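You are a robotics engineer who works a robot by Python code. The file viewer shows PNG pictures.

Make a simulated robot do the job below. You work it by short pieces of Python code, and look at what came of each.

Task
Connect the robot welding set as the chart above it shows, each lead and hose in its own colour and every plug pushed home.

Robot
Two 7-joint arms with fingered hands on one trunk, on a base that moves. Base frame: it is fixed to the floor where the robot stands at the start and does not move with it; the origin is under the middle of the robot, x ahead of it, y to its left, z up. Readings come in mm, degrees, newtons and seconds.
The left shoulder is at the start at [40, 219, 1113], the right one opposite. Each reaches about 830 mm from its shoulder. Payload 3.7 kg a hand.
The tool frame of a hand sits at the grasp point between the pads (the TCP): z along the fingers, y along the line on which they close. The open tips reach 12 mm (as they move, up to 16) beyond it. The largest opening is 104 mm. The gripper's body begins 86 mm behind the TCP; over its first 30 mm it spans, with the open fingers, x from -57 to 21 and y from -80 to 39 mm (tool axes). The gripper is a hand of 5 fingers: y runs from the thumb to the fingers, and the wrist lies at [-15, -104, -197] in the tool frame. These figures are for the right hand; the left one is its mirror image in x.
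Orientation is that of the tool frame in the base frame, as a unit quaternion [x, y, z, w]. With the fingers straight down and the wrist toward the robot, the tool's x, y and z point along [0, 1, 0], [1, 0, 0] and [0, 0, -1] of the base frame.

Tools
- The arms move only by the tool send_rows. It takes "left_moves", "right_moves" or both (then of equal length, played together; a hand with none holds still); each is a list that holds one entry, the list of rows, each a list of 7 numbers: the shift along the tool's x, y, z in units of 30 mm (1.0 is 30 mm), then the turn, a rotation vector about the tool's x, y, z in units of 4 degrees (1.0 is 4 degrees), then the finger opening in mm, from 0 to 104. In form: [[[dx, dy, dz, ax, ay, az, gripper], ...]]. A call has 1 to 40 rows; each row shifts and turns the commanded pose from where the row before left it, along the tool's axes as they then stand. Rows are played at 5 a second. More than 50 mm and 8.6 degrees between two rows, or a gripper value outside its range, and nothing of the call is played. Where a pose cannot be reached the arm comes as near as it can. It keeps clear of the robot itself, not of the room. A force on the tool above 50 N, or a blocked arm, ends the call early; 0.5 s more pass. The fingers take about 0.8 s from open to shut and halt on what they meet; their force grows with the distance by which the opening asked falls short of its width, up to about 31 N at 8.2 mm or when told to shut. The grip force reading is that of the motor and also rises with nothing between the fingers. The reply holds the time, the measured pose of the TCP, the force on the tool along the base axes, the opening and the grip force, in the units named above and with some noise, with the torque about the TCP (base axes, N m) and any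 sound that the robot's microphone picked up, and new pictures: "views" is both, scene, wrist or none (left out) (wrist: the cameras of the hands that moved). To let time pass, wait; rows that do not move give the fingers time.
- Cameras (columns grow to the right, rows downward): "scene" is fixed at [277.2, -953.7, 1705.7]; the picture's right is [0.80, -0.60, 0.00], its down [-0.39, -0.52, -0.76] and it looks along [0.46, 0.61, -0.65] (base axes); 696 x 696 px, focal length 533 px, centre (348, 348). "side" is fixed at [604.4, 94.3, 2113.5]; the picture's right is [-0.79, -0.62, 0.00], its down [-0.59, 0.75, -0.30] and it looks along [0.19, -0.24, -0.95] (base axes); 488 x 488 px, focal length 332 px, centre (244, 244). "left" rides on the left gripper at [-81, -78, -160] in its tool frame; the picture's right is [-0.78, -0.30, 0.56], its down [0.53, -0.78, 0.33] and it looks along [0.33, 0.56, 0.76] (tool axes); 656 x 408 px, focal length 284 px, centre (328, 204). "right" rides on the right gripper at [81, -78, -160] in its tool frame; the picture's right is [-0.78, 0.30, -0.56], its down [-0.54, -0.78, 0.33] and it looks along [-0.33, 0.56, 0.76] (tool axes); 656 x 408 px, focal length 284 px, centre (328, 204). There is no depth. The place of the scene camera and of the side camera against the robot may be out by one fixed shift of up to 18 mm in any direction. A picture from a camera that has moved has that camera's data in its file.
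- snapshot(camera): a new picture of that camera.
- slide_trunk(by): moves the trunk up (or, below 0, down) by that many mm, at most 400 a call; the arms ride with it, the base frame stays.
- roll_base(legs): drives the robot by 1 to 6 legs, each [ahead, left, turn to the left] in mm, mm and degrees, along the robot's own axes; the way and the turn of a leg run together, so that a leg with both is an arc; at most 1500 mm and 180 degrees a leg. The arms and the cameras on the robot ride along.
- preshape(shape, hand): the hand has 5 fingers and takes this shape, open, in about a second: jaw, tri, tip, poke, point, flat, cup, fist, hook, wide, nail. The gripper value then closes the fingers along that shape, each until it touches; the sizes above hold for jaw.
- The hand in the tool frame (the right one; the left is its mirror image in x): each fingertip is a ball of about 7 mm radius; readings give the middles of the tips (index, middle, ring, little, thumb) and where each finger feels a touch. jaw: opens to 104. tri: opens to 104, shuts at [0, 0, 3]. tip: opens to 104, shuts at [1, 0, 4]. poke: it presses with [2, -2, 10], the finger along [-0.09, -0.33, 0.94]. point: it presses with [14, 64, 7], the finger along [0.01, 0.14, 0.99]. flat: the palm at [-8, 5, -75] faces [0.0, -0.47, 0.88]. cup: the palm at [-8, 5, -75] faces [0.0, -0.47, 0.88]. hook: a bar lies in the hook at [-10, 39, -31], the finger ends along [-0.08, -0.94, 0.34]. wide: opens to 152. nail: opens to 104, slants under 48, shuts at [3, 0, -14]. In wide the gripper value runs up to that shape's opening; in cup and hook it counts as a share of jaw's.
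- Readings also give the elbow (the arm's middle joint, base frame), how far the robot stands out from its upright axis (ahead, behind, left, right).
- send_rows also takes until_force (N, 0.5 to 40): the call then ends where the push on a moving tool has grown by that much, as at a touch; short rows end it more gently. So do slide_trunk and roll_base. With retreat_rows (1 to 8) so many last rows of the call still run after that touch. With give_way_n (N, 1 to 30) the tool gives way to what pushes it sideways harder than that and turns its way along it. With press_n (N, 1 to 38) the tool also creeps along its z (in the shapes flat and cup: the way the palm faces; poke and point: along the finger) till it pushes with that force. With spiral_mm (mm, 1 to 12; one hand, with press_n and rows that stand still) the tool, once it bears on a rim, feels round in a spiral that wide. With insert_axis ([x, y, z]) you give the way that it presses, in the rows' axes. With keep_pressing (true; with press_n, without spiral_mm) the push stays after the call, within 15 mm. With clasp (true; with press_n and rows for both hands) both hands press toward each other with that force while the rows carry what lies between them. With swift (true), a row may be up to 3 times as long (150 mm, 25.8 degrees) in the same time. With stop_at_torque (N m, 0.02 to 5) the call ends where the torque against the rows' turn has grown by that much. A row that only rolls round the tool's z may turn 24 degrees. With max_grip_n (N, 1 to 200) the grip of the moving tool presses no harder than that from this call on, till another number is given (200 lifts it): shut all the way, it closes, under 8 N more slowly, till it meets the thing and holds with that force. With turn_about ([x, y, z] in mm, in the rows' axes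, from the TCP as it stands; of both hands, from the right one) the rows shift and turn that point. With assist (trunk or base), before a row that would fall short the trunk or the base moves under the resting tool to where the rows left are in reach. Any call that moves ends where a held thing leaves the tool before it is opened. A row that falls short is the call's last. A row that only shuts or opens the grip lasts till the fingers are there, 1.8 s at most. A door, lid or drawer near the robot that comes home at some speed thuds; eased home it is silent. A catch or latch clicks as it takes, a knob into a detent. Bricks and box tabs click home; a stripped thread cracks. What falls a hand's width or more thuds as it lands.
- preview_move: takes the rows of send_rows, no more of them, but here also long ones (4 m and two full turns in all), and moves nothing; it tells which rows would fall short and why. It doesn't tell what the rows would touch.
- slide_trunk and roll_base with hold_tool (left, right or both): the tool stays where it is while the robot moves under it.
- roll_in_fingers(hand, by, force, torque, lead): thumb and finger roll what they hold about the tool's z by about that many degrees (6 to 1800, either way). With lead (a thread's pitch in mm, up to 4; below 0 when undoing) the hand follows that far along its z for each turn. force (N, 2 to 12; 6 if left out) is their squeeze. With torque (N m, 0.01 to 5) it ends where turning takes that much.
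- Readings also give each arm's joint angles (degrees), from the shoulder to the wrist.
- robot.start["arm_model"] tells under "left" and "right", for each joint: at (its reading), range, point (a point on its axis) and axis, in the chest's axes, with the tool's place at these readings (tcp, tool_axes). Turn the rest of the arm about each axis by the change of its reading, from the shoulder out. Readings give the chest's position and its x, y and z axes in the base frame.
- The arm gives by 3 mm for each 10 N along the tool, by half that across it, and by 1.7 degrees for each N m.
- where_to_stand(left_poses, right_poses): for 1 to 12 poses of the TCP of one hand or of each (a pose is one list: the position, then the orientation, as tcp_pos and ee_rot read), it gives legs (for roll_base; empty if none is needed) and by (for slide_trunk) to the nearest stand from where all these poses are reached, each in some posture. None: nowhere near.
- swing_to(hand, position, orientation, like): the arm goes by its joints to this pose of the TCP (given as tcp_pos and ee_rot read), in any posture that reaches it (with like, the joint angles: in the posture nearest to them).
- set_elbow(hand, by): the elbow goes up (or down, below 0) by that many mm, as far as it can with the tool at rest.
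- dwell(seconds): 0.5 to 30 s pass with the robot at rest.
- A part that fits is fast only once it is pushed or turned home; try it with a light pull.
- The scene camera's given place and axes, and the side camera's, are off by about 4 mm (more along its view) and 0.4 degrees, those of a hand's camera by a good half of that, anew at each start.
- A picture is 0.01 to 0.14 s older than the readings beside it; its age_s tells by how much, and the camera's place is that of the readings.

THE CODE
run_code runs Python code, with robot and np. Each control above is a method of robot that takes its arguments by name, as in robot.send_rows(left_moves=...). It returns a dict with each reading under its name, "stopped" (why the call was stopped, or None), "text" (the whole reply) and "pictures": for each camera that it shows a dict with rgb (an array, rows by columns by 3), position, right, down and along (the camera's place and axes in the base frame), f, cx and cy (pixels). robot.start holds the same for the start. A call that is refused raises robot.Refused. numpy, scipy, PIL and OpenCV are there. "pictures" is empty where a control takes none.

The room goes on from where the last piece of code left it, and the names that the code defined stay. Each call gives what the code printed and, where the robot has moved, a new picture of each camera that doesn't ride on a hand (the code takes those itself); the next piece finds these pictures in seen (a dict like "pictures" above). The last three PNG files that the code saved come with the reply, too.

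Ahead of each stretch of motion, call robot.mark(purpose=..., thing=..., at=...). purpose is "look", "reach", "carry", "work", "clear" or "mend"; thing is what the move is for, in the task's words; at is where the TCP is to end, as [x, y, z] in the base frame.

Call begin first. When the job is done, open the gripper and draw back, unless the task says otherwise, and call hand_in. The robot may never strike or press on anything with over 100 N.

Request:
begin()

```text
The code runs in /workdir/runs/start0.
time: 0.0
left_tcp_pos: [425.2, -38.9, 1218.6]
left_ee_rot: [0.707, 0.707, 0.0, -0.001]
left_contact_force: [-0.4, 0.2, -0.4]
left_ft_torque: [-0.06, 0.0, -0.01]
left_gripper_width: 103.7
left_grasp_force: 0.0
left_shape: jaw
left_fingertips: [[-6.3, 58.1, 2.7], [10.6, 59.6, 3.8], [28.6, 60.0, 0.1], [43.5, 57.3, -18.3], [0.4, -59.4, 1.9]]
left_joint angles: [122.1, 7.4, -69.5, 84.9, 83.0, -109.2, 75.5]
left_elbow: [303.1, 241.1, 1287.4]
right_tcp_pos: [323.0, -428.6, 1219.3]
right_ee_rot: [0.707, 0.707, 0.0, 0.0]
right_contact_force: [0.0, 0.0, -0.1]
right_ft_torque: [-0.02, -0.02, -0.01]
right_gripper_width: 103.6
right_grasp_force: 0.0
right_shape: jaw
right_fingertips: [[5.4, 57.8, 2.9], [-10.5, 58.7, 4.4], [-27.2, 59.0, 0.0], [-43.1, 57.8, -18.9], [0.2, -59.2, 2.1]]
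right_joint angles: [26.9, 112.5, 17.3, 101.7, 112.9, -91.4, 17.4]
right_elbow: [1.6, -509.0, 1234.0]
trunk travel left (down, up): [-350.0, 121.0]
robot x, y, heading: [1.8, 0.4, 0.0]
stands out: [501.0, 374.0, 307.0, 584.0]
chest position: [1.3, -1.7, 1110.9]
chest axes: [[1.0, 0.0, -0.0007], [0.0, 1.0, 0.0021], [0.0007, -0.0021, 1.0]]
at 0 s; pictures: scene, side
```

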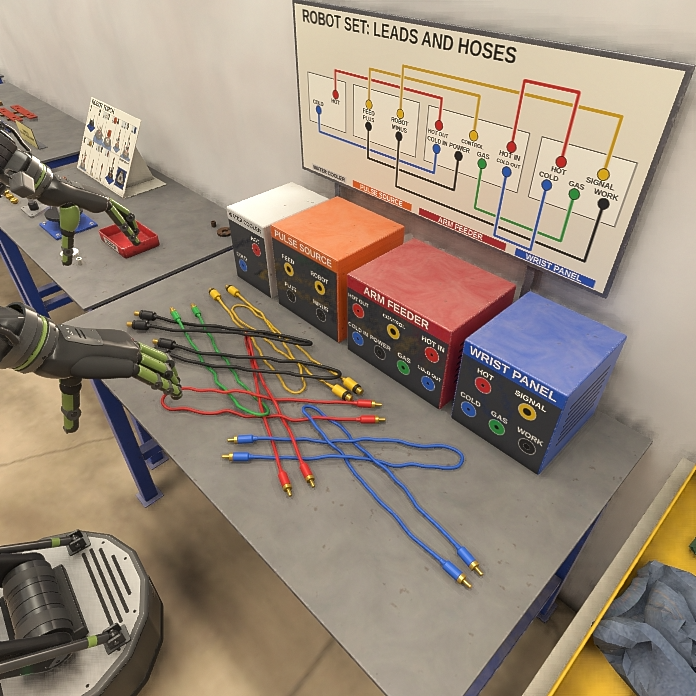

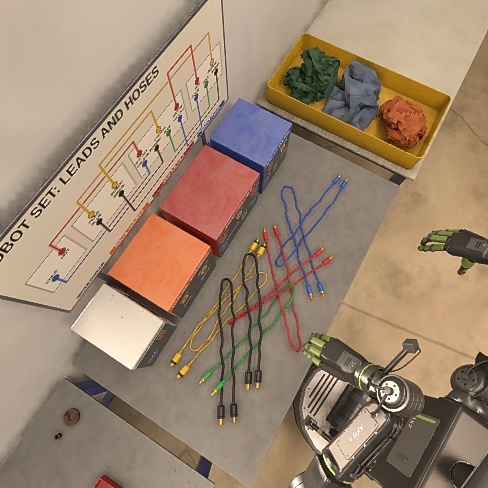

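```python
from PIL import Image
import cv2, json
print(robot.start.keys())
P={}
for c in ['scene','side','left','right']:
    r=robot.snapshot(camera=c)
    p=r['pictures'][c]; P[c]=p
    print(c,{k:v for k,v in p.items() if k!='rgb'},p['rgb'].shape)
def crop(p,box,s,name):
    im=Image.fromarray(p['rgb'] if isinstance(p,dict) else p).crop(box)
    im=im.resize((int(im.width*s),int(im.height*s)),Image.LANCZOS); im.save(name); return im
crop(P['scene'],(285,0,696,310),3,'chart.png')
crop(P['scene'],(210,170,640,480),3,'boxes.png')
Image.fromarray(np.vstack([P['left']['rgb'],P['right']['rgb']])).save('hands.png')
print(robot.start['arm_model'])
```

```text
dict_keys(['stopped', 'text', 'time', 'left_tcp_pos', 'left_ee_rot', 'left_contact_force', 'left_ft_torque', 'left_gripper_width', 'left_grasp_force', 'left_shape', 'left_fingertips', 'left_joint angles', 'left_elbow', 'right_tcp_pos', 'right_ee_rot', 'right_contact_force', 'right_ft_torque', 'right_gripper_width', 'right_grasp_force', 'right_shape', 'right_fingertips', 'right_joint angles', 'right_elbow', 'trunk travel left (down, up)', 'robot x, y, heading', 'stands out', 'chest position', 'chest axes', 'pictures', 'arm_model'])
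scene {'position': array([ 277.2, -953.7, 1705.7]), 'right': array([ 0.8008, -0.5989,  0.    ]), 'down': array([-0.3876, -0.5182, -0.7624]), 'along': array([ 0.4566,  0.6105, -0.6471]), 'f': 533.3, 'cx': 348.0, 'cy': 348.0, 'age_s': 0.05} (696, 696, 3)
side {'position': array([ 604.4,   94.3, 2113.5]), 'right': array([-0.7866, -0.6175,  0.    ]), 'down': array([-0.5883,  0.7494, -0.3039]), 'along': array([ 0.1876, -0.239 , -0.9527]), 'f': 332.3, 'cx': 244.0, 'cy': 244.0, 'age_s': 0.018} (488, 488, 3)
left {'position': array([ 347.3, -120.7, 1377.3]), 'right': array([-0.2957, -0.7763, -0.5567]), 'down': array([-0.7784,  0.5336, -0.3308]), 'along': array([ 0.5539,  0.3355, -0.762 ]), 'f': 284.2, 'cx': 328.0, 'cy': 204.0, 'age_s': 0.044} (408, 656, 3)
right {'position': array([ 245.8, -347.9, 1378. ]), 'right': array([ 0.2952, -0.7773,  0.5556]), 'down': array([-0.7773, -0.5335, -0.3334]), 'along': array([ 0.5556, -0.3334, -0.7617]), 'f': 284.2, 'cx': 328.0, 'cy': 204.0, 'age_s': 0.023} (408, 656, 3)
{'left': {'at': [122.06, 7.42, -69.49, 84.86, 83.03, -109.21, 75.53], 'range': [[-66.0, 170.0], [-23.0, 147.0], [-147.0, 147.0], [2.0, 144.0], [-164.0, 164.0], [-115.0, 115.0], [-172.0, 172.0]], 'point': [[39.3, 152.9, 0.3], [39.3, 221.5, 0.2], [119.2, 233.9, 50.3], [304.0, 244.2, 174.5], [320.2, 162.9, 222.6], [318.5, -18.8, 304.0], [351.6, -18.9, 260.0]], 'axis': [[0.0, -1.0, 0.0021], [-0.5314, 0.0018, 0.8471], [-0.8401, -0.1302, -0.5266], [0.536, -0.349, -0.7687], [0.0082, 0.9126, -0.4087], [-0.773, -0.2535, -0.5816], [-0.6018, 0.0024, 0.7987]], 'slides': [False, False, False, False, False, False, False], 'tcp': [423.0, -34.4, 106.8], 'tool_axes': [[-0.0016, 1.0, -0.0042], [1.0, 0.0016, -0.0001], [-0.0001, -0.0042, -1.0]]}, 'right': {'at': [26.89, 112.47, 17.33, 101.71, 112.88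, -91.44, 17.36], 'range': [[-66.0, 170.0], [-23.0, 147.0], [-147.0, 147.0], [2.0, 144.0], [-164.0, 164.0], [-115.0, 115.0], [-172.0, 172.0]], 'point': [[39.3, -148.3, 0.9], [39.3, -216.8, 1.1], [22.8, -304.7, 33.7], [-1.1, -507.4, 123.3], [68.4, -496.9, 188.4], [217.0, -437.1, 306.7], [250.1, -437.3, 262.8]], 'axis': [[0.0, -1.0, 0.0021], [-0.8916, -0.0009, -0.4529], [-0.1731, -0.9234, 0.3426], [-0.6651, 0.3662, 0.6508], [0.7464, 0.3002, 0.5939], [0.2382, -0.9539, 0.1828], [0.6024, -0.0025, -0.7982]], 'slides': [False, False, False, False, False, False, False], 'tcp': [321.6, -422.7, 109.5], 'tool_axes': [[-0.0001, 1.0, -0.0032], [1.0, 0.0001, 0.0008], [0.0008, -0.0032, -1.0]]}}
at 0 s; pictures: chart.png, boxes.png, hands.png
```

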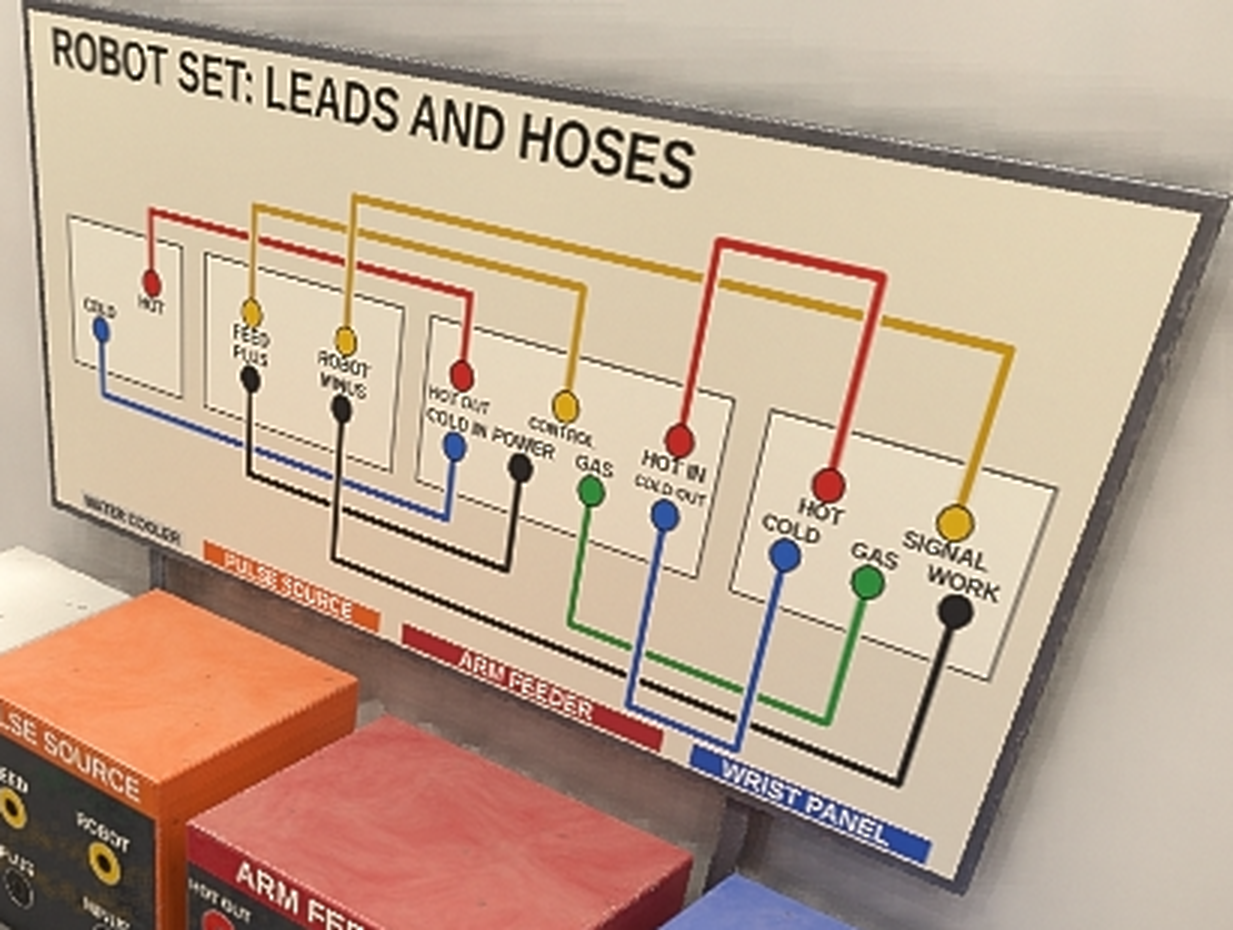

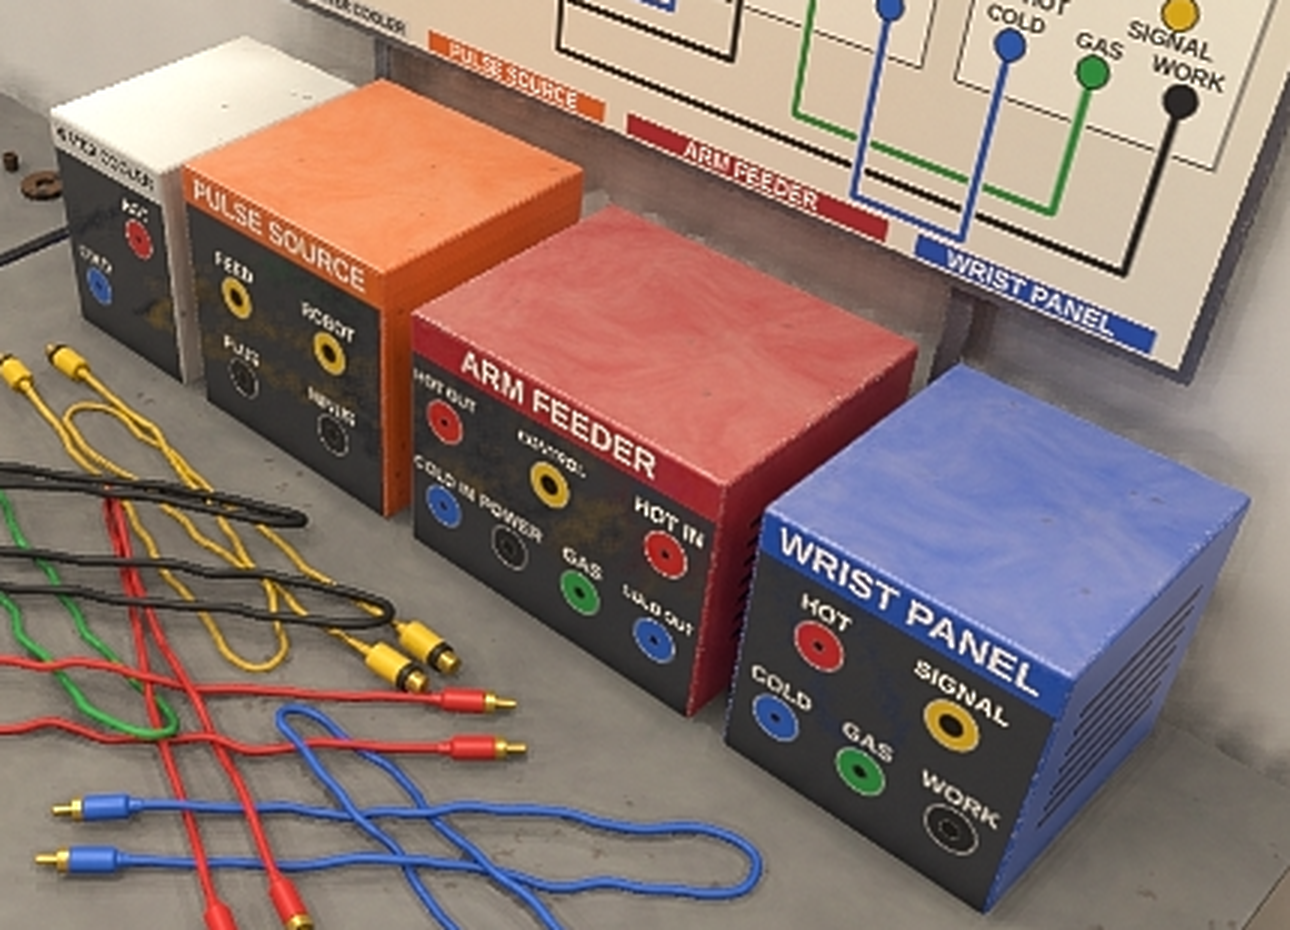

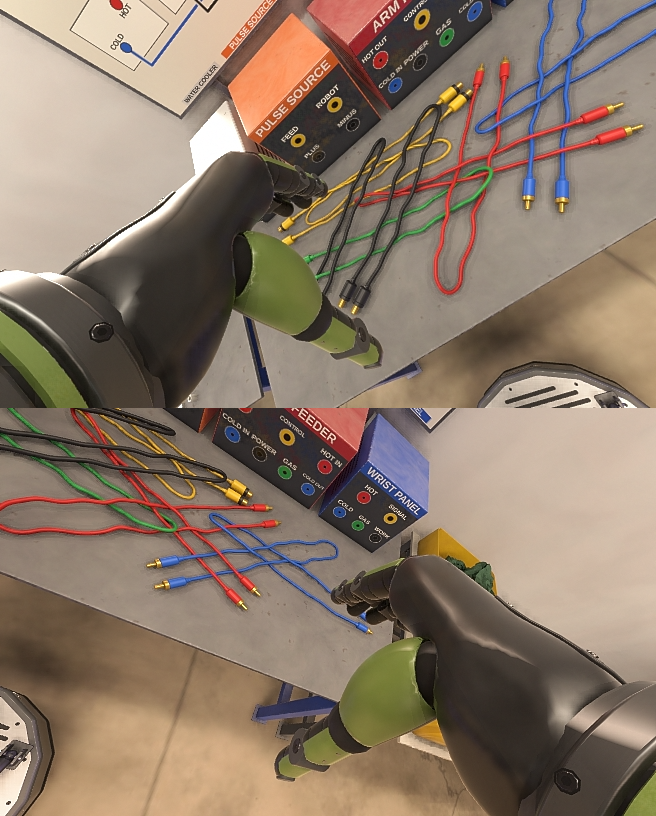

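```python
def snap(c,n=1):
    acc=None
    for i in range(n):
        p=robot.snapshot(camera=c)['pictures'][c]
        acc=p['rgb'].astype(float) if acc is None else acc+p['rgb']
    p=dict(p); p['rgb']=np.clip(acc/n+0.5,0,255).astype(np.uint8); return p
P0={c:snap(c,6) for c in ['scene','side','left','right']}
from PIL import ImageDraw
def crop(p,box,s,name=None,grid=20):
    im=Image.fromarray(p['rgb'] if isinstance(p,dict) else p).crop(box)
    im=im.resize((int(im.width*s),int(im.height*s)),Image.BICUBIC)
    if grid:
        d=ImageDraw.Draw(im)
        for x in range((box[0]//grid+1)*grid,box[2],grid):
            X=(x-box[0])*s; d.line([(X,0),(X,8)],fill=(255,255,255)); d.text((X+2,8),str(x),fill=(0,255,255))
        for y in range((box[1]//grid+1)*grid,box[3],grid):
            Y=(y-box[1])*s; d.line([(0,Y),(8,Y)],fill=(255,255,255)); d.text((10,Y-5),str(y),fill=(0,255,255))
    if name: im.save(name)
    return im
crop(P0['scene'],(110,270,510,600),3.5,'a.png')
crop(P0['side'],(150,160,370,440),5,'b.png')
crop(P0['left'],(260,0,656,330),3.5,'c.png')
```

```text
at 0 s; pictures: a.png, b.png, c.png
```

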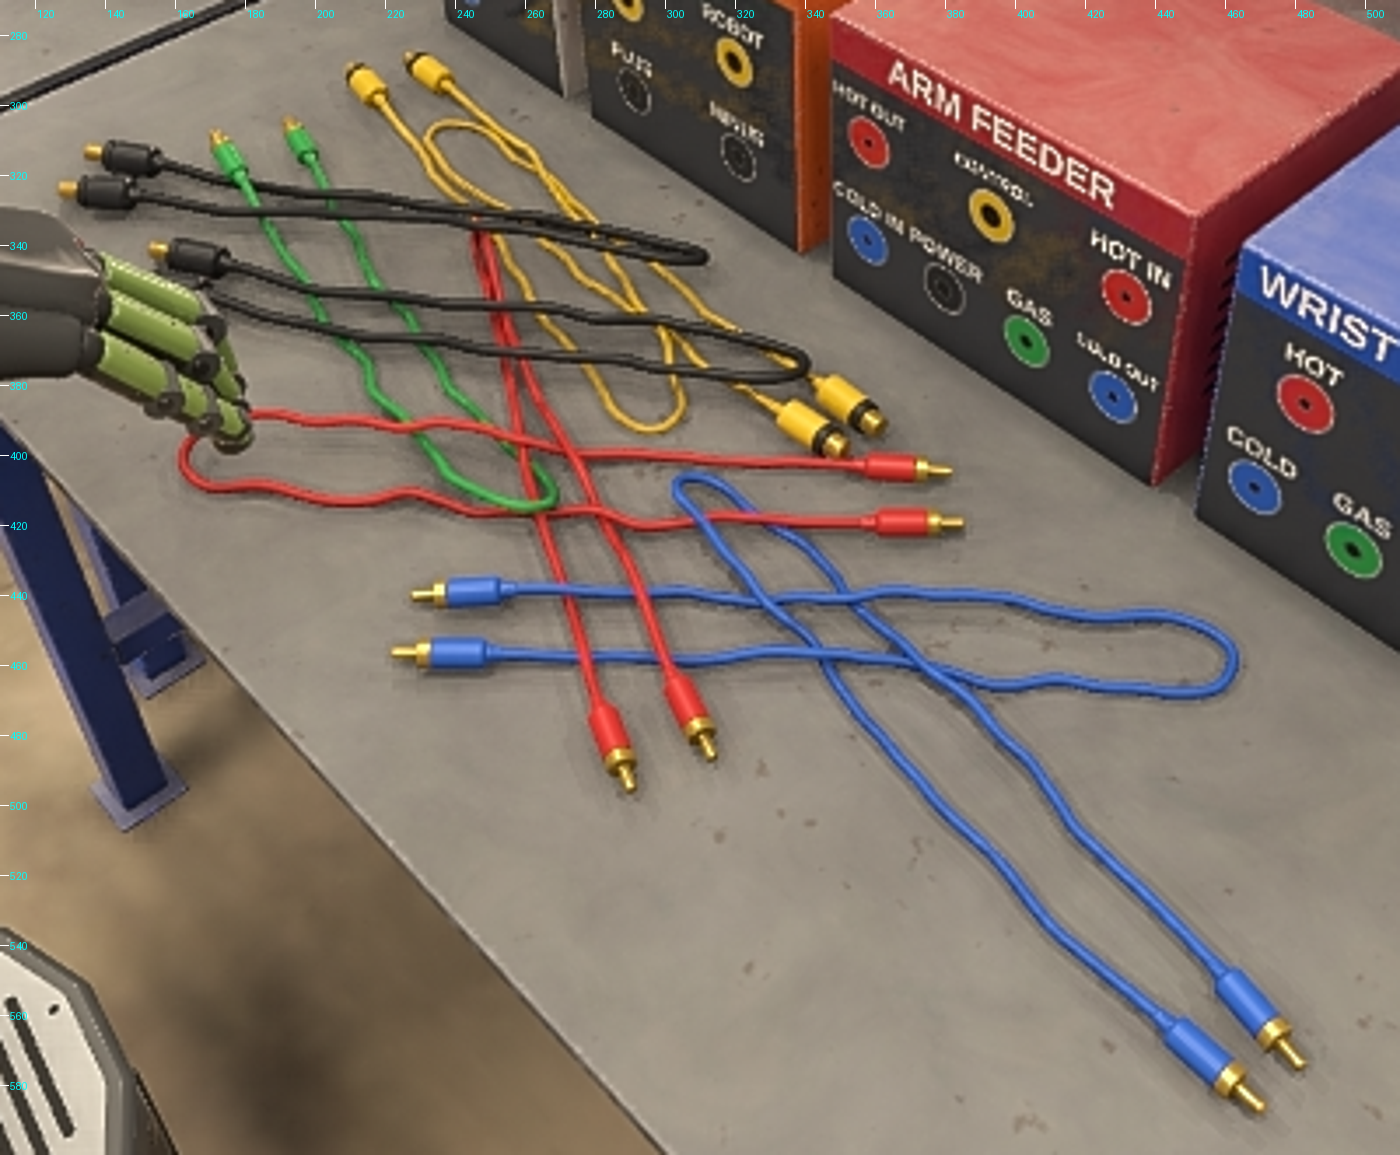

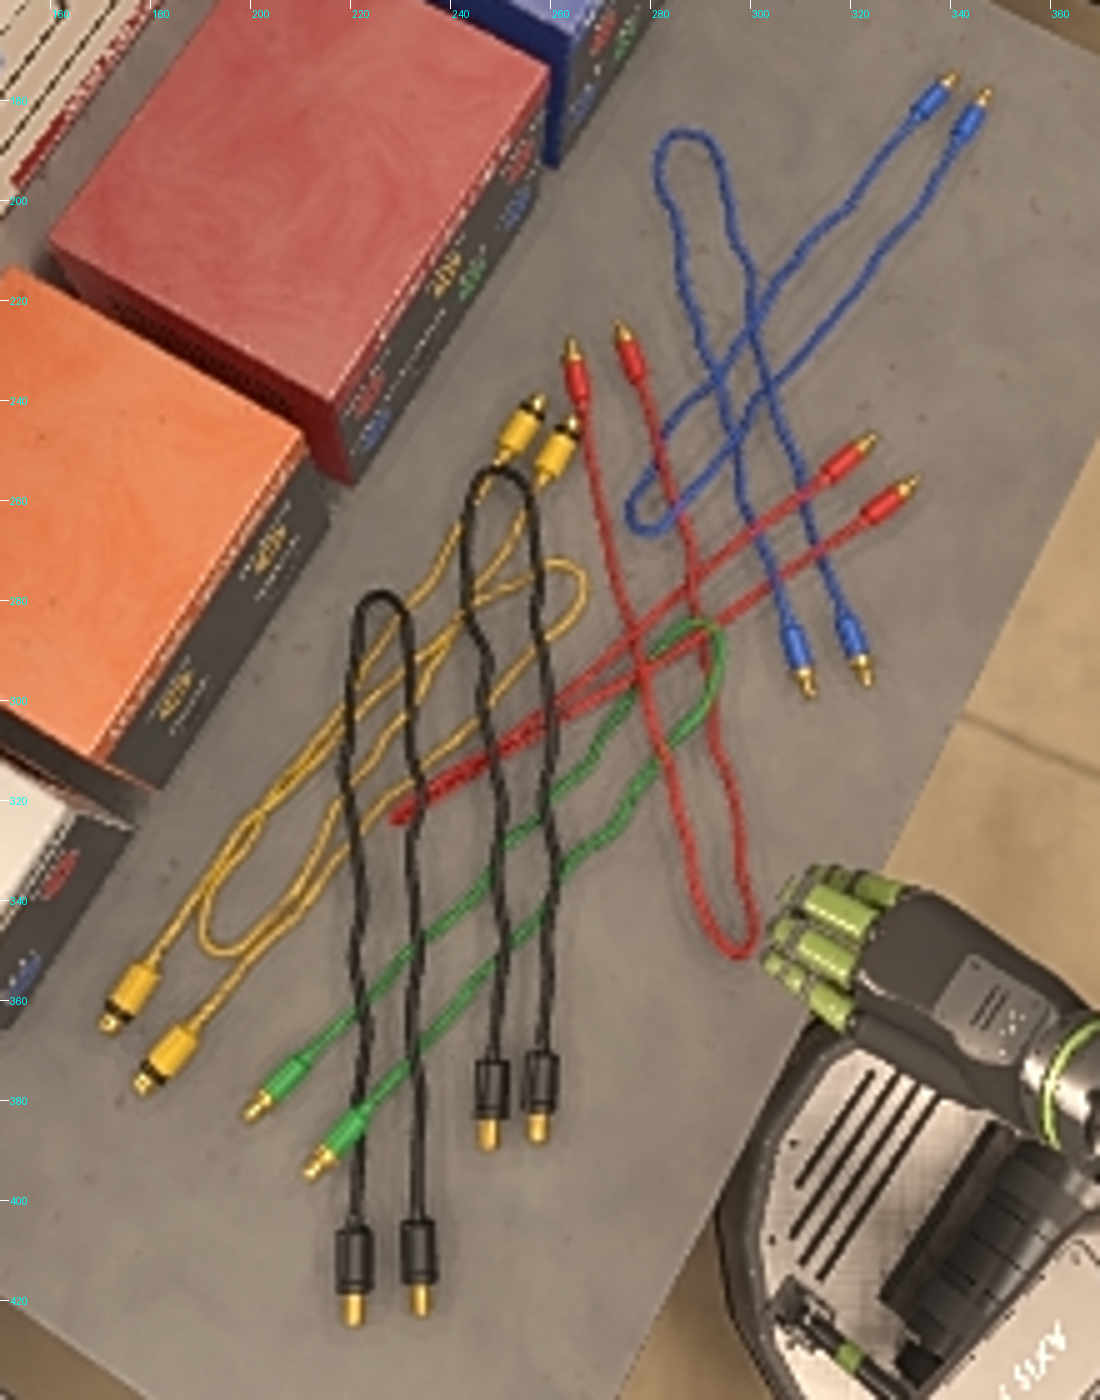

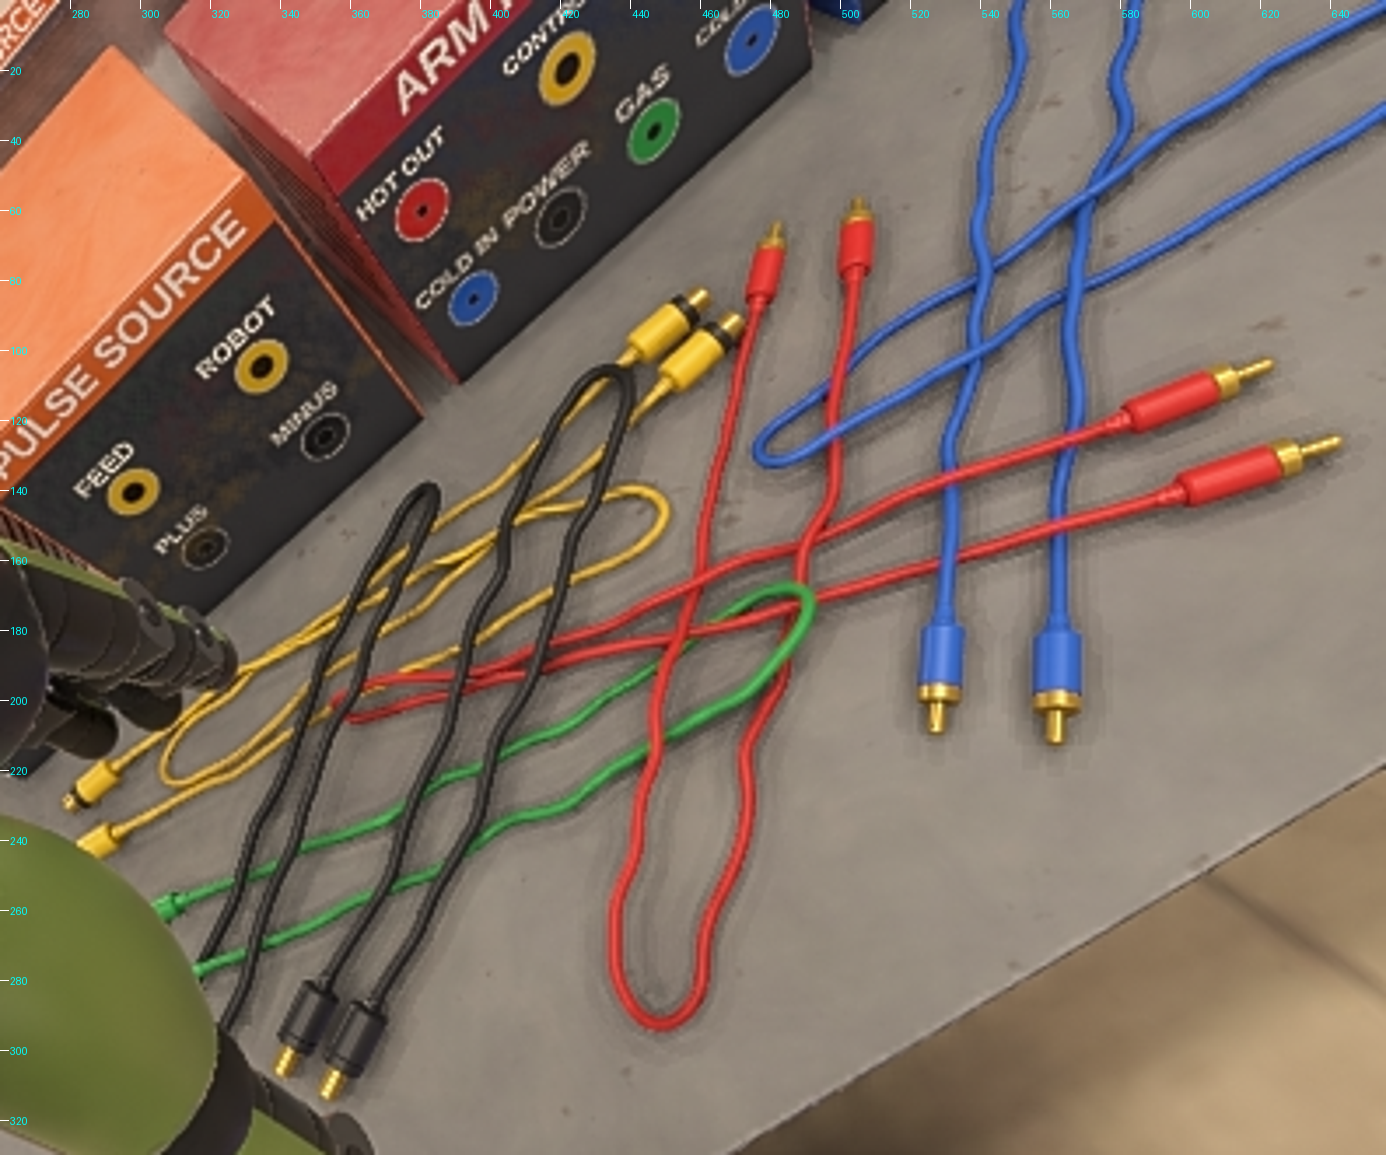

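```python
crop(P0['right'],(130,0,430,240),4.5,'a.png',10)
crop(P0['scene'],(220,200,400,380),7,'b.png',10)
crop(P0['scene'],(380,310,580,490),7,'c.png',10)
```

```text
at 0 s; pictures: a.png, b.png, c.png
```

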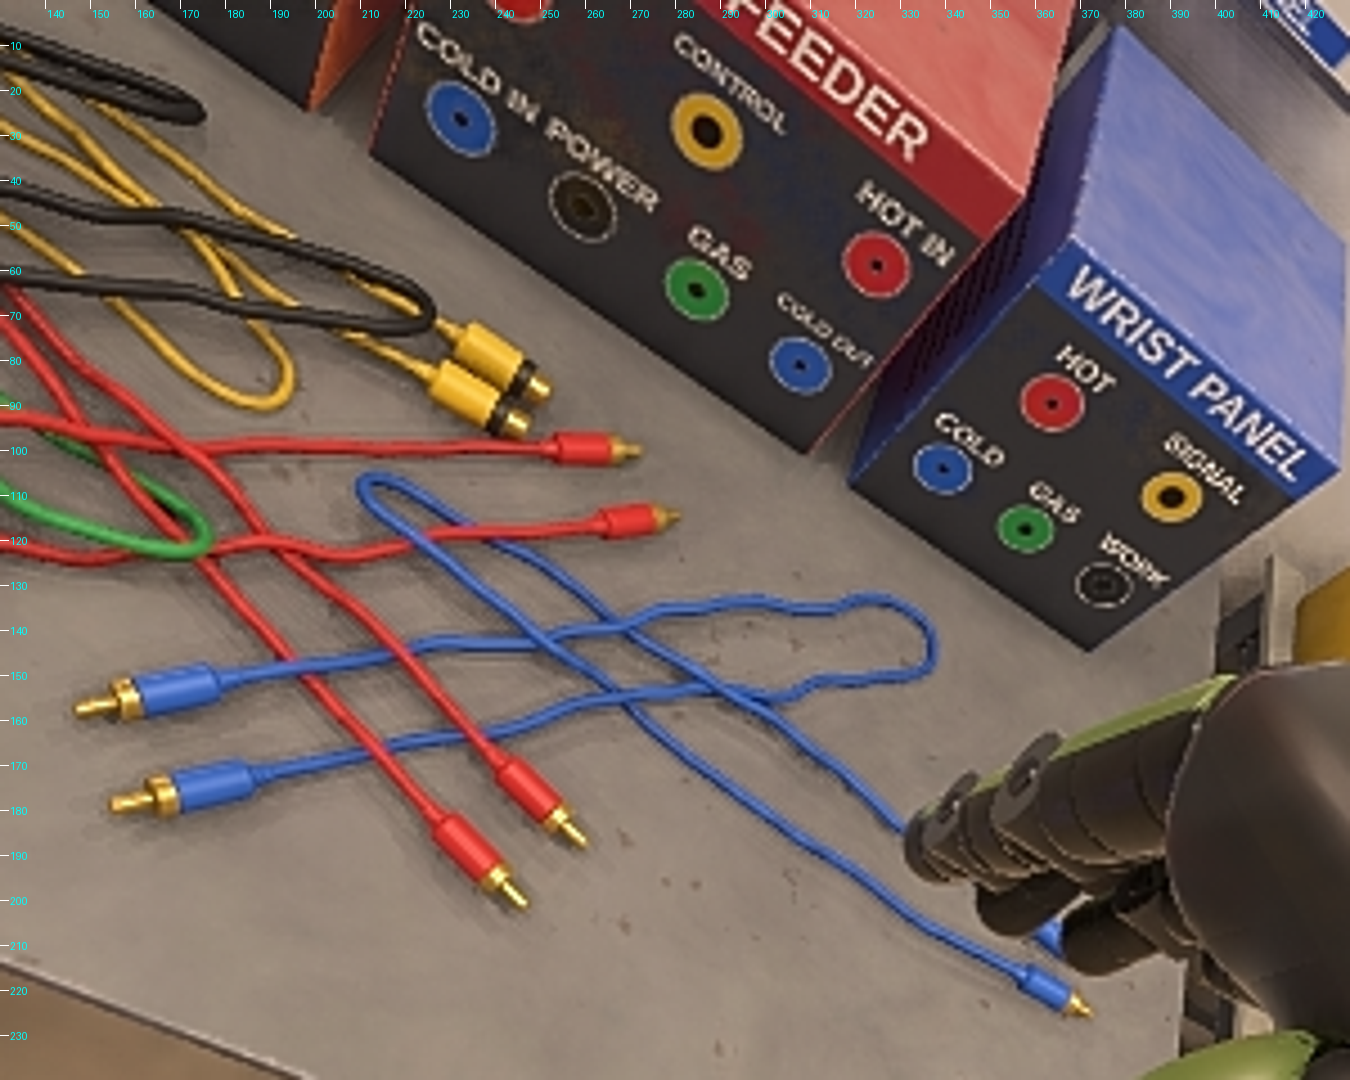

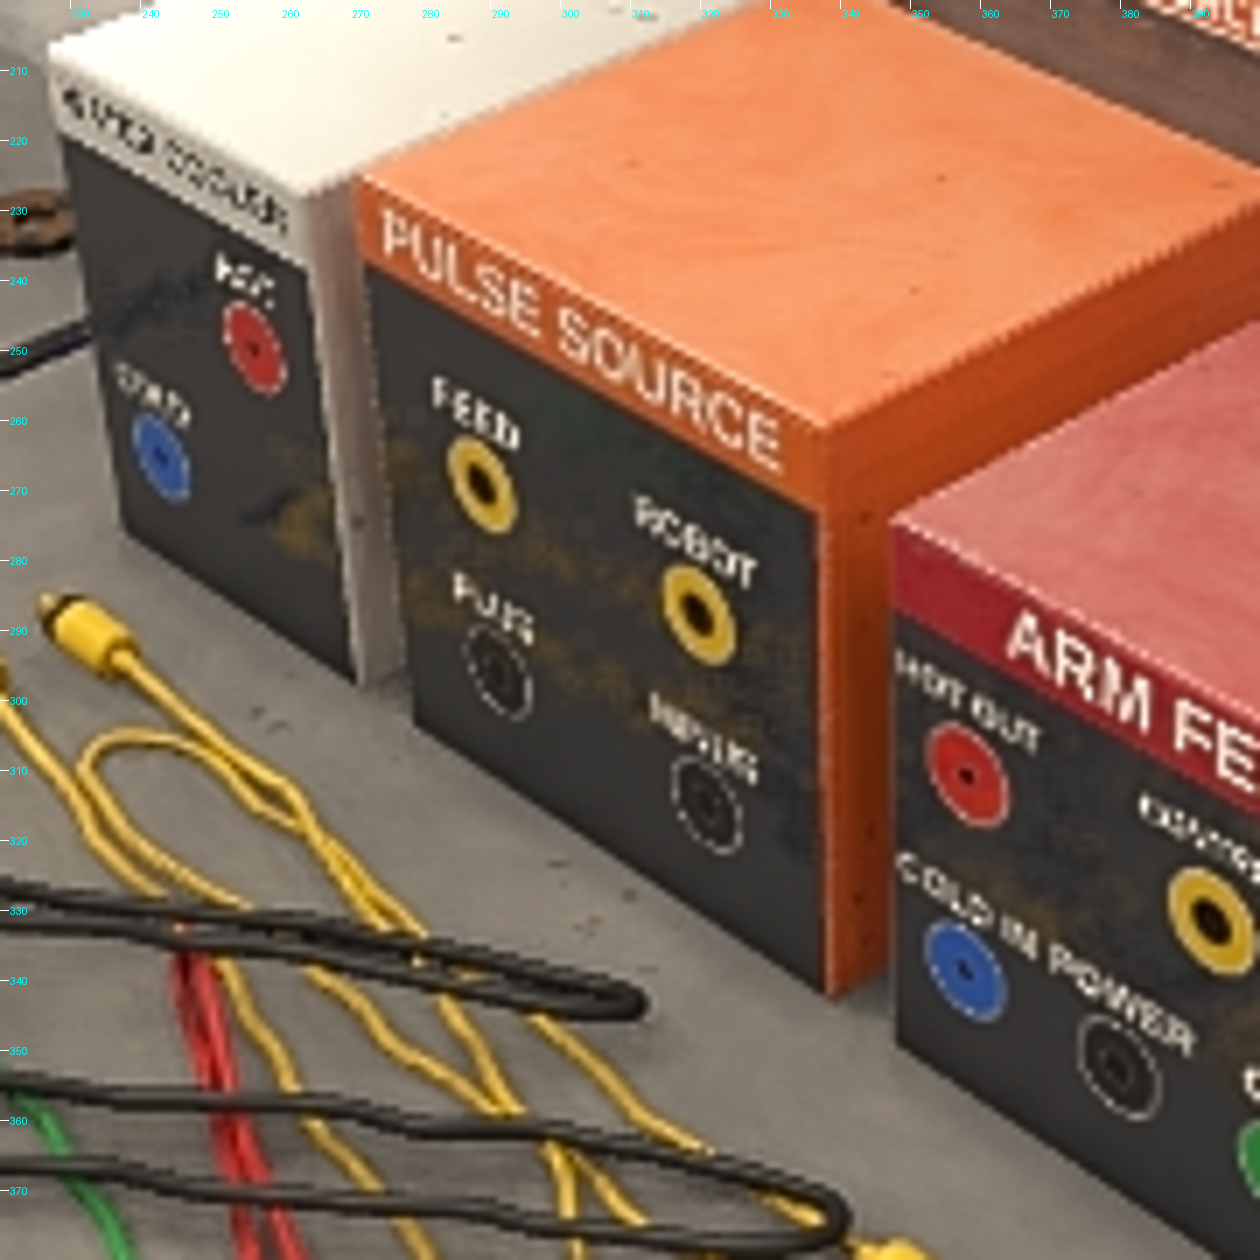

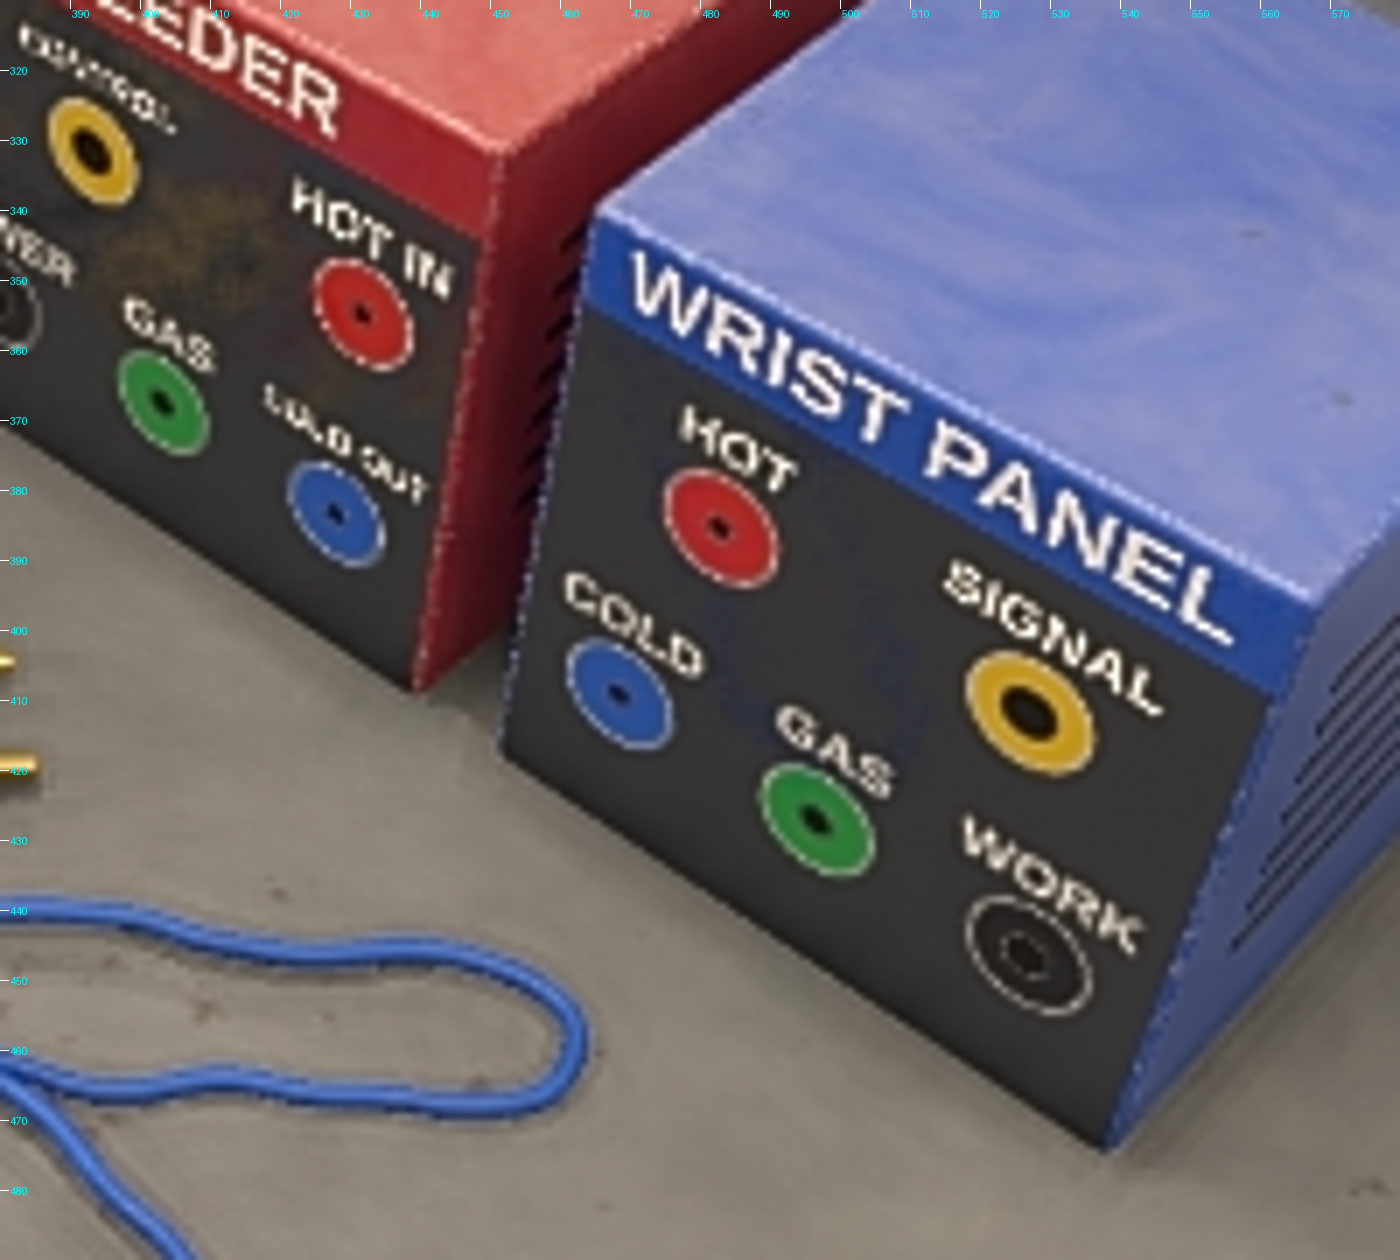

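```python
from scipy.spatial.transform import Rotation as Rot
from scipy.optimize import least_squares
np.set_printoptions(precision=2,suppress=True,linewidth=160)
obs={c:{} for c in P0}
def add(c,org,s,d):
    for k,v in d.items(): obs[c][k]=np.array(org)+np.array(v)/s
add('scene',(220,200),7,dict(cHOT=(254,348),cCOLD=(161,456),FEED=(482,484),ROBOT=(699,614),PLUS=(499,673),MINUS=(707,804),HOTOUT=(967,775),COLDIN=(964,969),POWER=(1118,1066),CONTROL=(1210,921),
   kF1=(897,1044),kS2=(830,996),kS1=(414,721),kC2=(357,686),kC1=(124,531),tF1=(892,520),tS2=(820,430),tS1=(358,174),tC2=(300,197),tC1=(48,46)))
add('scene',(380,310),7,dict(fGAS=(162,402),HOTIN=(362,314),COLDOUT=(335,513),wHOT=(720,527),wCOLD=(619,693),wGAS=(816,820),SIGNAL=(1030,712),WORK=(1027,955),kF2=(415,695),kW1=(501,752),kW2=(1107,1153),tF2=(500,152),tW1=(597,210),tW2=(1312,602)))
add('right',(130,0),4.5,dict(COLDIN=(460,119),POWER=(582,206),CONTROL=(706,131),fGAS=(696,290),HOTIN=(876,264),COLDOUT=(800,365),wHOT=(1051,403),wCOLD=(942,468),wGAS=(1025,528),SIGNAL=(1171,497),WORK=(1103,584),
   kF1=(369,154),kF2=(807,455),kW1=(848,486),kW2=(1089,653),kS2=(308,111),tW1=(1073,238),tW2=(1338,468),tF2=(1022,197),
   bA1=(75,709),bA2=(109,804),rA1=(641,450),rA2=(680,516),rB1=(525,905),rB2=(586,843),bB1=(1091,1013)))
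add('left',(260,0),3.5,dict(FEED=(133,492),ROBOT=(261,366),PLUS=(206,548),MINUS=(325,437),HOTOUT=(421,210),COLDIN=(473,299),POWER=(560,217),CONTROL=(567,67),fGAS=(654,131),COLDOUT=(751,40),
   kF1=(460,384),kF2=(812,68),kS2=(423,418),tS2=(243,175),tF1=(312,157),
   bA1=(936,731),bA2=(1056,741),rA1=(778,224),rA2=(858,199),rB1=(1339,441),rB2=(1271,365),kB1=(284,1072),kB2=(329,1094)))
add('scene',(110,270),3.5,dict(bA1=(412,596),bA2=(391,652),rA1=(952,470),rA2=(964,522),rB1=(630,788),rB2=(711,757),bB1=(1262,1108),bB2=(1301,1064),kA1=(85,152),kA2=(59,187),kB1=(149,249),g1=(216,131),g2=(289,119),yA1=(350,66),yA2=(408,56),yB1=(877,424),yB2=(839,447)))
add('side',(150,160),5,dict(bA1=(811,696),bA2=(868,686),rA1=(571,338),rA2=(619,321),rB1=(917,480),rB2=(875,435),bB1=(990,89),bB2=(955,72),kA1=(354,1325),kA2=(421,1316),kB1=(488,1149),kB2=(538,1143),g1=(306,1176),g2=(246,1118),yA1=(138,1090),yA2=(104,1028),yB1=(541,396),yB2=(575,417),
   kF1=(349,484),kW1=(556,168),tF1=(331,399),tF2=(549,66),tS2=(303,432),tS1=(90,758),kS1=(160,790),kC2=(134,826)))
def camR(p): return np.array([p['right'],p['down'],p['along']])
def proj(p,X):
    X=np.asarray(X,float); v=(X-p['position'])@camR(p).T
    return np.stack([p['cx']+p['f']*v[...,0]/v[...,2],p['cy']+p['f']*v[...,1]/v[...,2]],-1)
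def ray(p,uv):
    d=camR(p).T@np.array([(uv[0]-p['cx'])/p['f'],(uv[1]-p['cy'])/p['f'],1]); return d/np.linalg.norm(d)
def tri(lst):
    A=np.zeros((3,3));b=np.zeros(3)
    for p,uv in lst:
        d=ray(p,uv);M=np.eye(3)-np.outer(d,d);A+=M;b+=M@p['position']
    return np.linalg.solve(A,b)
def onz(p,uv,z):
    d=ray(p,uv); return p['position']+d*(z-p['position'][2])/d[2]
def adj(p,dx,dr):
    q=dict(p); R=Rot.from_rotvec(np.radians(dr)).as_matrix()
    q['position']=p['position']+dx
    for k in ['right','down','along']: q[k]=R@p[k]
    return q
cams=['scene','side','left','right']
names=[k for k in set().union(*[obs[c].keys() for c in cams]) if sum(k in obs[c] for c in cams)>=2]; names.sort()
X0=np.array([tri([(P0[c],obs[c][k]) for c in cams if k in obs[c]]) for k in names])
socks=['cHOT','cCOLD','FEED','ROBOT','PLUS','MINUS','HOTOUT','COLDIN','POWER','CONTROL','fGAS','HOTIN','COLDOUT','wHOT','wCOLD','wGAS','SIGNAL','WORK']
def unpack(x):
    sh=x[:3]; C={}
    for i,c in enumerate(cams):
        v=x[3+6*i:9+6*i]; C[c]=adj(P0[c],v[:3]+(sh if i<2 else 0),v[3:])
    return C,x[27:].reshape(-1,3)
def res(x):
    C,X=unpack(x); r=[x[:3]/9]
    for i,c in enumerate(cams):
        v=x[3+6*i:9+6*i]; r+=[v[:3]/(3 if i<2 else 1.5),v[3:]/(0.3 if i<2 else 0.2)]
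        for j,k in enumerate(names):
            if k in obs[c]: r.append((proj(C[c],X[j])-obs[c][k])/(0.15 if k in socks else 0.5))
    return np.concatenate(r)
s=least_squares(res,np.r_[np.zeros(27),X0.ravel()])
C0,X=unpack(s.x); print(s.cost,s.x[:3],s.x[3:27].reshape(4,6))
PT=dict(zip(names,X))
for k in names: print(k,PT[k],[ (c,(proj(C0[c],PT[k])-obs[c][k]).round(1).tolist()) for c in cams if k in obs[c]])
```

```text
30.821441640612264 [ -4.12  -3.18 -11.1 ] [[-2.11 -0.46  1.37 -0.12  0.14 -0.34]
 [ 1.65  0.11 -2.6   0.05 -0.01  0.01]
 [-0.83  0.97  1.62  0.13 -0.07  0.07]
 [ 0.94 -0.89 -1.31 -0.06 -0.04  0.14]]
COLDIN [ 899.4  -166.11  863.67] [('scene', [0.0, 0.1]), ('left', [0.0, -0.0]), ('right', [-0.0, -0.1])]
COLDOUT [ 927.69 -384.43  863.56] [('scene', [0.0, -0.0]), ('left', [0.1, -0.0]), ('right', [-0.1, -0.0])]
CONTROL [ 912.39 -275.74  949.61] [('scene', [0.0, -0.1]), ('left', [0.1, 0.1]), ('right', [0.1, 0.0])]
FEED [867.21  86.53 948.35] [('scene', [-0.0, 0.0]), ('left', [-0.0, -0.0])]
HOTIN [ 927.44 -384.6   948.56] [('scene', [0.0, -0.2]), ('right', [-0.0, 0.2])]
HOTOUT [ 899.51 -166.19  948.57] [('scene', [0.0, -0.1]), ('left', [0.1, 0.1])]
MINUS [882.92 -32.24 863.07] [('scene', [-0.0, 0.1]), ('left', [-0.1, -0.1])]
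PLUS [867.18  85.79 863.13] [('scene', [-0.0, 0.0]), ('left', [-0.0, -0.0])]
POWER [ 909.02 -238.69  864.14] [('scene', [-0.1, -0.0]), ('left', [-0.1, 0.0]), ('right', [0.1, 0.1])]
ROBOT [882.98 -32.53 948.23] [('scene', [0.0, -0.1]), ('left', [0.1, 0.1])]
SIGNAL [ 956.44 -612.63  948.8 ] [('scene', [-0.0, 0.1]), ('right', [0.0, -0.1])]
WORK [ 959.24 -632.3   863.95] [('scene', [0.0, -0.1]), ('right', [-0.0, 0.1])]
bA1 [ 510.43 -216.24  810.57] [('scene', [-0.1, -0.3]), ('side', [-0.2, 0.3]), ('left', [0.0, 0.2]), ('right', [0.4, 0.2])]
bA2 [ 479.95 -250.24  814.68] [('scene', [0.0, -0.3]), ('side', [0.1, 0.1]), ('left', [-0.1, 0.3]), ('right', [0.4, 0.2])]
bB1 [ 686.86 -746.77  813.25] [('scene', [0.0, 0.0]), ('side', [0.1, -0.1]), ('right', [-0.1, -0.1])]
bB2 [ 719.63 -742.58  810.38] [('scene', [0.1, -0.0]), ('side', [0.1, 0.1])]
fGAS [ 918.11 -312.22  863.68] [('scene', [-0.0, 0.1]), ('left', [-0.1, -0.1]), ('right', [-0.0, -0.0])]
g1 [600.31 281.85 829.02] [('scene', [-0.2, 0.0]), ('side', [-0.2, -0.2])]
g2 [658.65 281.11 815.55] [('scene', [-0.2, 0.1]), ('side', [-0.2, -0.3])]
kA1 [512.61 336.   816.02] [('scene', [0.0, -0.0]), ('side', [0.0, 0.0])]
kA2 [480.13 302.83 816.99] [('scene', [-0.0, 0.0]), ('side', [-0.0, -0.0])]
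kB1 [508.02 188.74 816.33] [('scene', [0.6, 0.1]), ('side', [0.5, -0.2]), ('left', [-0.5, 0.5])]
kB2 [484.61 164.42 813.78] [('side', [-0.2, -0.5]), ('left', [-0.1, 0.3])]
kC2 [855.12 179.59 810.08] [('scene', [0.4, -0.1]), ('side', [0.3, 0.5])]
kF1 [ 899.14 -128.61  804.53] [('scene', [0.3, -0.2]), ('side', [0.2, 0.4]), ('left', [0.1, 0.2]), ('right', [0.1, 0.0])]
kF2 [ 935.63 -421.55  805.32] [('scene', [0.1, 0.1]), ('left', [-0.0, -0.4]), ('right', [-0.6, 0.0])]
kS1 [860.29 146.61 808.49] [('scene', [-0.1, 0.0]), ('side', [-0.1, -0.1])]
kS2 [893.54 -93.77 805.92] [('scene', [0.0, 0.1]), ('left', [0.0, -0.1]), ('right', [-0.1, -0.1])]
kW1 [ 939.14 -456.27  806.27] [('scene', [-0.0, 0.1]), ('side', [0.0, 0.0]), ('right', [0.0, -0.1])]
kW2 [ 966.08 -670.42  807.05] [('scene', [-0.0, 0.1]), ('right', [0.1, -0.2])]
rA1 [ 835.64 -337.16  813.71] [('scene', [-0.3, 0.3]), ('side', [-0.4, -0.2]), ('left', [-0.0, -0.4]), ('right', [-0.2, -0.0])]
rA2 [ 814.33 -375.06  812.12] [('scene', [-0.2, 0.2]), ('side', [-0.4, -0.4]), ('left', [0.3, -0.1]), ('right', [-0.4, -0.3])]
rB1 [ 541.71 -413.23  812.31] [('scene', [-0.2, 0.2]), ('side', [0.1, -0.1]), ('left', [-0.1, -0.3]), ('right', [-0.3, 0.0])]
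rB2 [ 589.11 -423.25  811.81] [('scene', [-0.0, 0.1]), ('side', [0.1, 0.1]), ('left', [-0.1, -0.5]), ('right', [-0.5, 0.2])]
tF1 [ 895.52 -129.68 1030.35] [('scene', [-0.0, 0.6]), ('side', [0.2, 0.1]), ('left', [-0.5, -0.3])]
tF2 [ 933.41 -422.37 1031.64] [('scene', [0.0, 0.3]), ('side', [0.0, 0.1]), ('right', [0.1, -0.3])]
tS1 [ 860.2   147.91 1051.66] [('scene', [-0.5, 0.2]), ('side', [-0.3, -0.6])]
tS2 [ 891.38  -95.32 1051.64] [('scene', [-0.2, -0.3]), ('side', [-0.4, -0.0]), ('left', [0.5, -0.0])]
tW1 [ 936.24 -456.86 1032.65] [('scene', [0.0, -0.1]), ('right', [-0.0, 0.1])]
tW2 [ 966.74 -669.01 1030.7 ] [('scene', [-0.0, 0.1]), ('right', [0.0, -0.1])]
wCOLD [ 941.53 -493.37  863.98] [('scene', [-0.0, 0.1]), ('right', [0.0, -0.1])]
wGAS [ 950.48 -562.86  863.73] [('scene', [0.0, -0.0]), ('right', [-0.0, 0.0])]
wHOT [ 943.83 -513.4   948.52] [('scene', [-0.0, 0.1]), ('right', [0.0, -0.1])]
yA1 [730.13 314.48 819.58] [('scene', [0.1, -0.0]), ('side', [0.0, 0.1])]
yA2 [776.21 298.7  819.5 ] [('scene', [0.3, -0.1]), ('side', [0.2, 0.3])]
yB1 [ 820.35 -279.72  820.32] [('scene', [0.2, -0.1]), ('side', [0.1, 0.3])]
yB2 [ 787.27 -282.02  821.16] [('scene', [0.2, -0.1]), ('side', [0.2, 0.4])]
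at 0 s; pictures: none, as the robot has not moved
```

```python
def ortho(p,z,xr,yr,res=1.0,name=None,grid=50):
    # picture: up = +x, left = +y
    xs=np.arange(xr[1],xr[0],-res)-res/2; ys=np.arange(yr[1],yr[0],-res)-res/2
    Xg,Yg=np.meshgrid(xs,ys,indexing='ij'); uv=proj(p,np.stack([Xg,Yg,np.full_like(Xg,z)],-1))
    im=cv2.remap(p['rgb'],(uv[...,0]-0.5).astype(np.float32),(uv[...,1]-0.5).astype(np.float32),cv2.INTER_CUBIC)
    im=Image.fromarray(im); d=ImageDraw.Draw(im)
    if grid:
        for x in np.arange(np.ceil(xr[0]/grid)*grid,xr[1],grid):
            v=(xr[1]-x)/res; d.line([(0,v),(8,v)],fill='white'); d.text((10,v-5),'%d'%x,fill='cyan')
        for y in np.arange(np.ceil(yr[0]/grid)*grid,yr[1],grid):
            u=(yr[1]-y)/res; d.line([(u,0),(u,8)],fill='white'); d.text((u+2,8),'%d'%y,fill='cyan')
    if name: im.save(name)
    return im
a=ortho(C0['scene'],811,(350,1000),(-900,500),1.0); b=ortho(C0['side'],811,(350,1000),(-900,500),1.0)
Image.fromarray(np.vstack([np.array(a),np.array(b)])).save('a.png')
crop(P0['scene'],(0,100,230,696),2.5,'b.png')
crop(P0['side'],(270,200,488,488),5,'c.png')
S=np.array([PT[k] for k in socks if k in PT]); 
co=np.polyfit(S[:,1],S[:,0],1); print(co,np.degrees(np.arctan(-co[0])),S[:,0]-np.polyval(co,S[:,1]))
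```

```text
[ -0.13 878.34] 7.2786013367330495 [-0.07  0.48 -0.2   0.47 -0.05 -0.15  0.2  -1.16 -0.11 -0.02  0.25 -0.08  0.18  0.25 -0.14  0.15]
at 0 s; pictures: a.png, b.png, c.png
```

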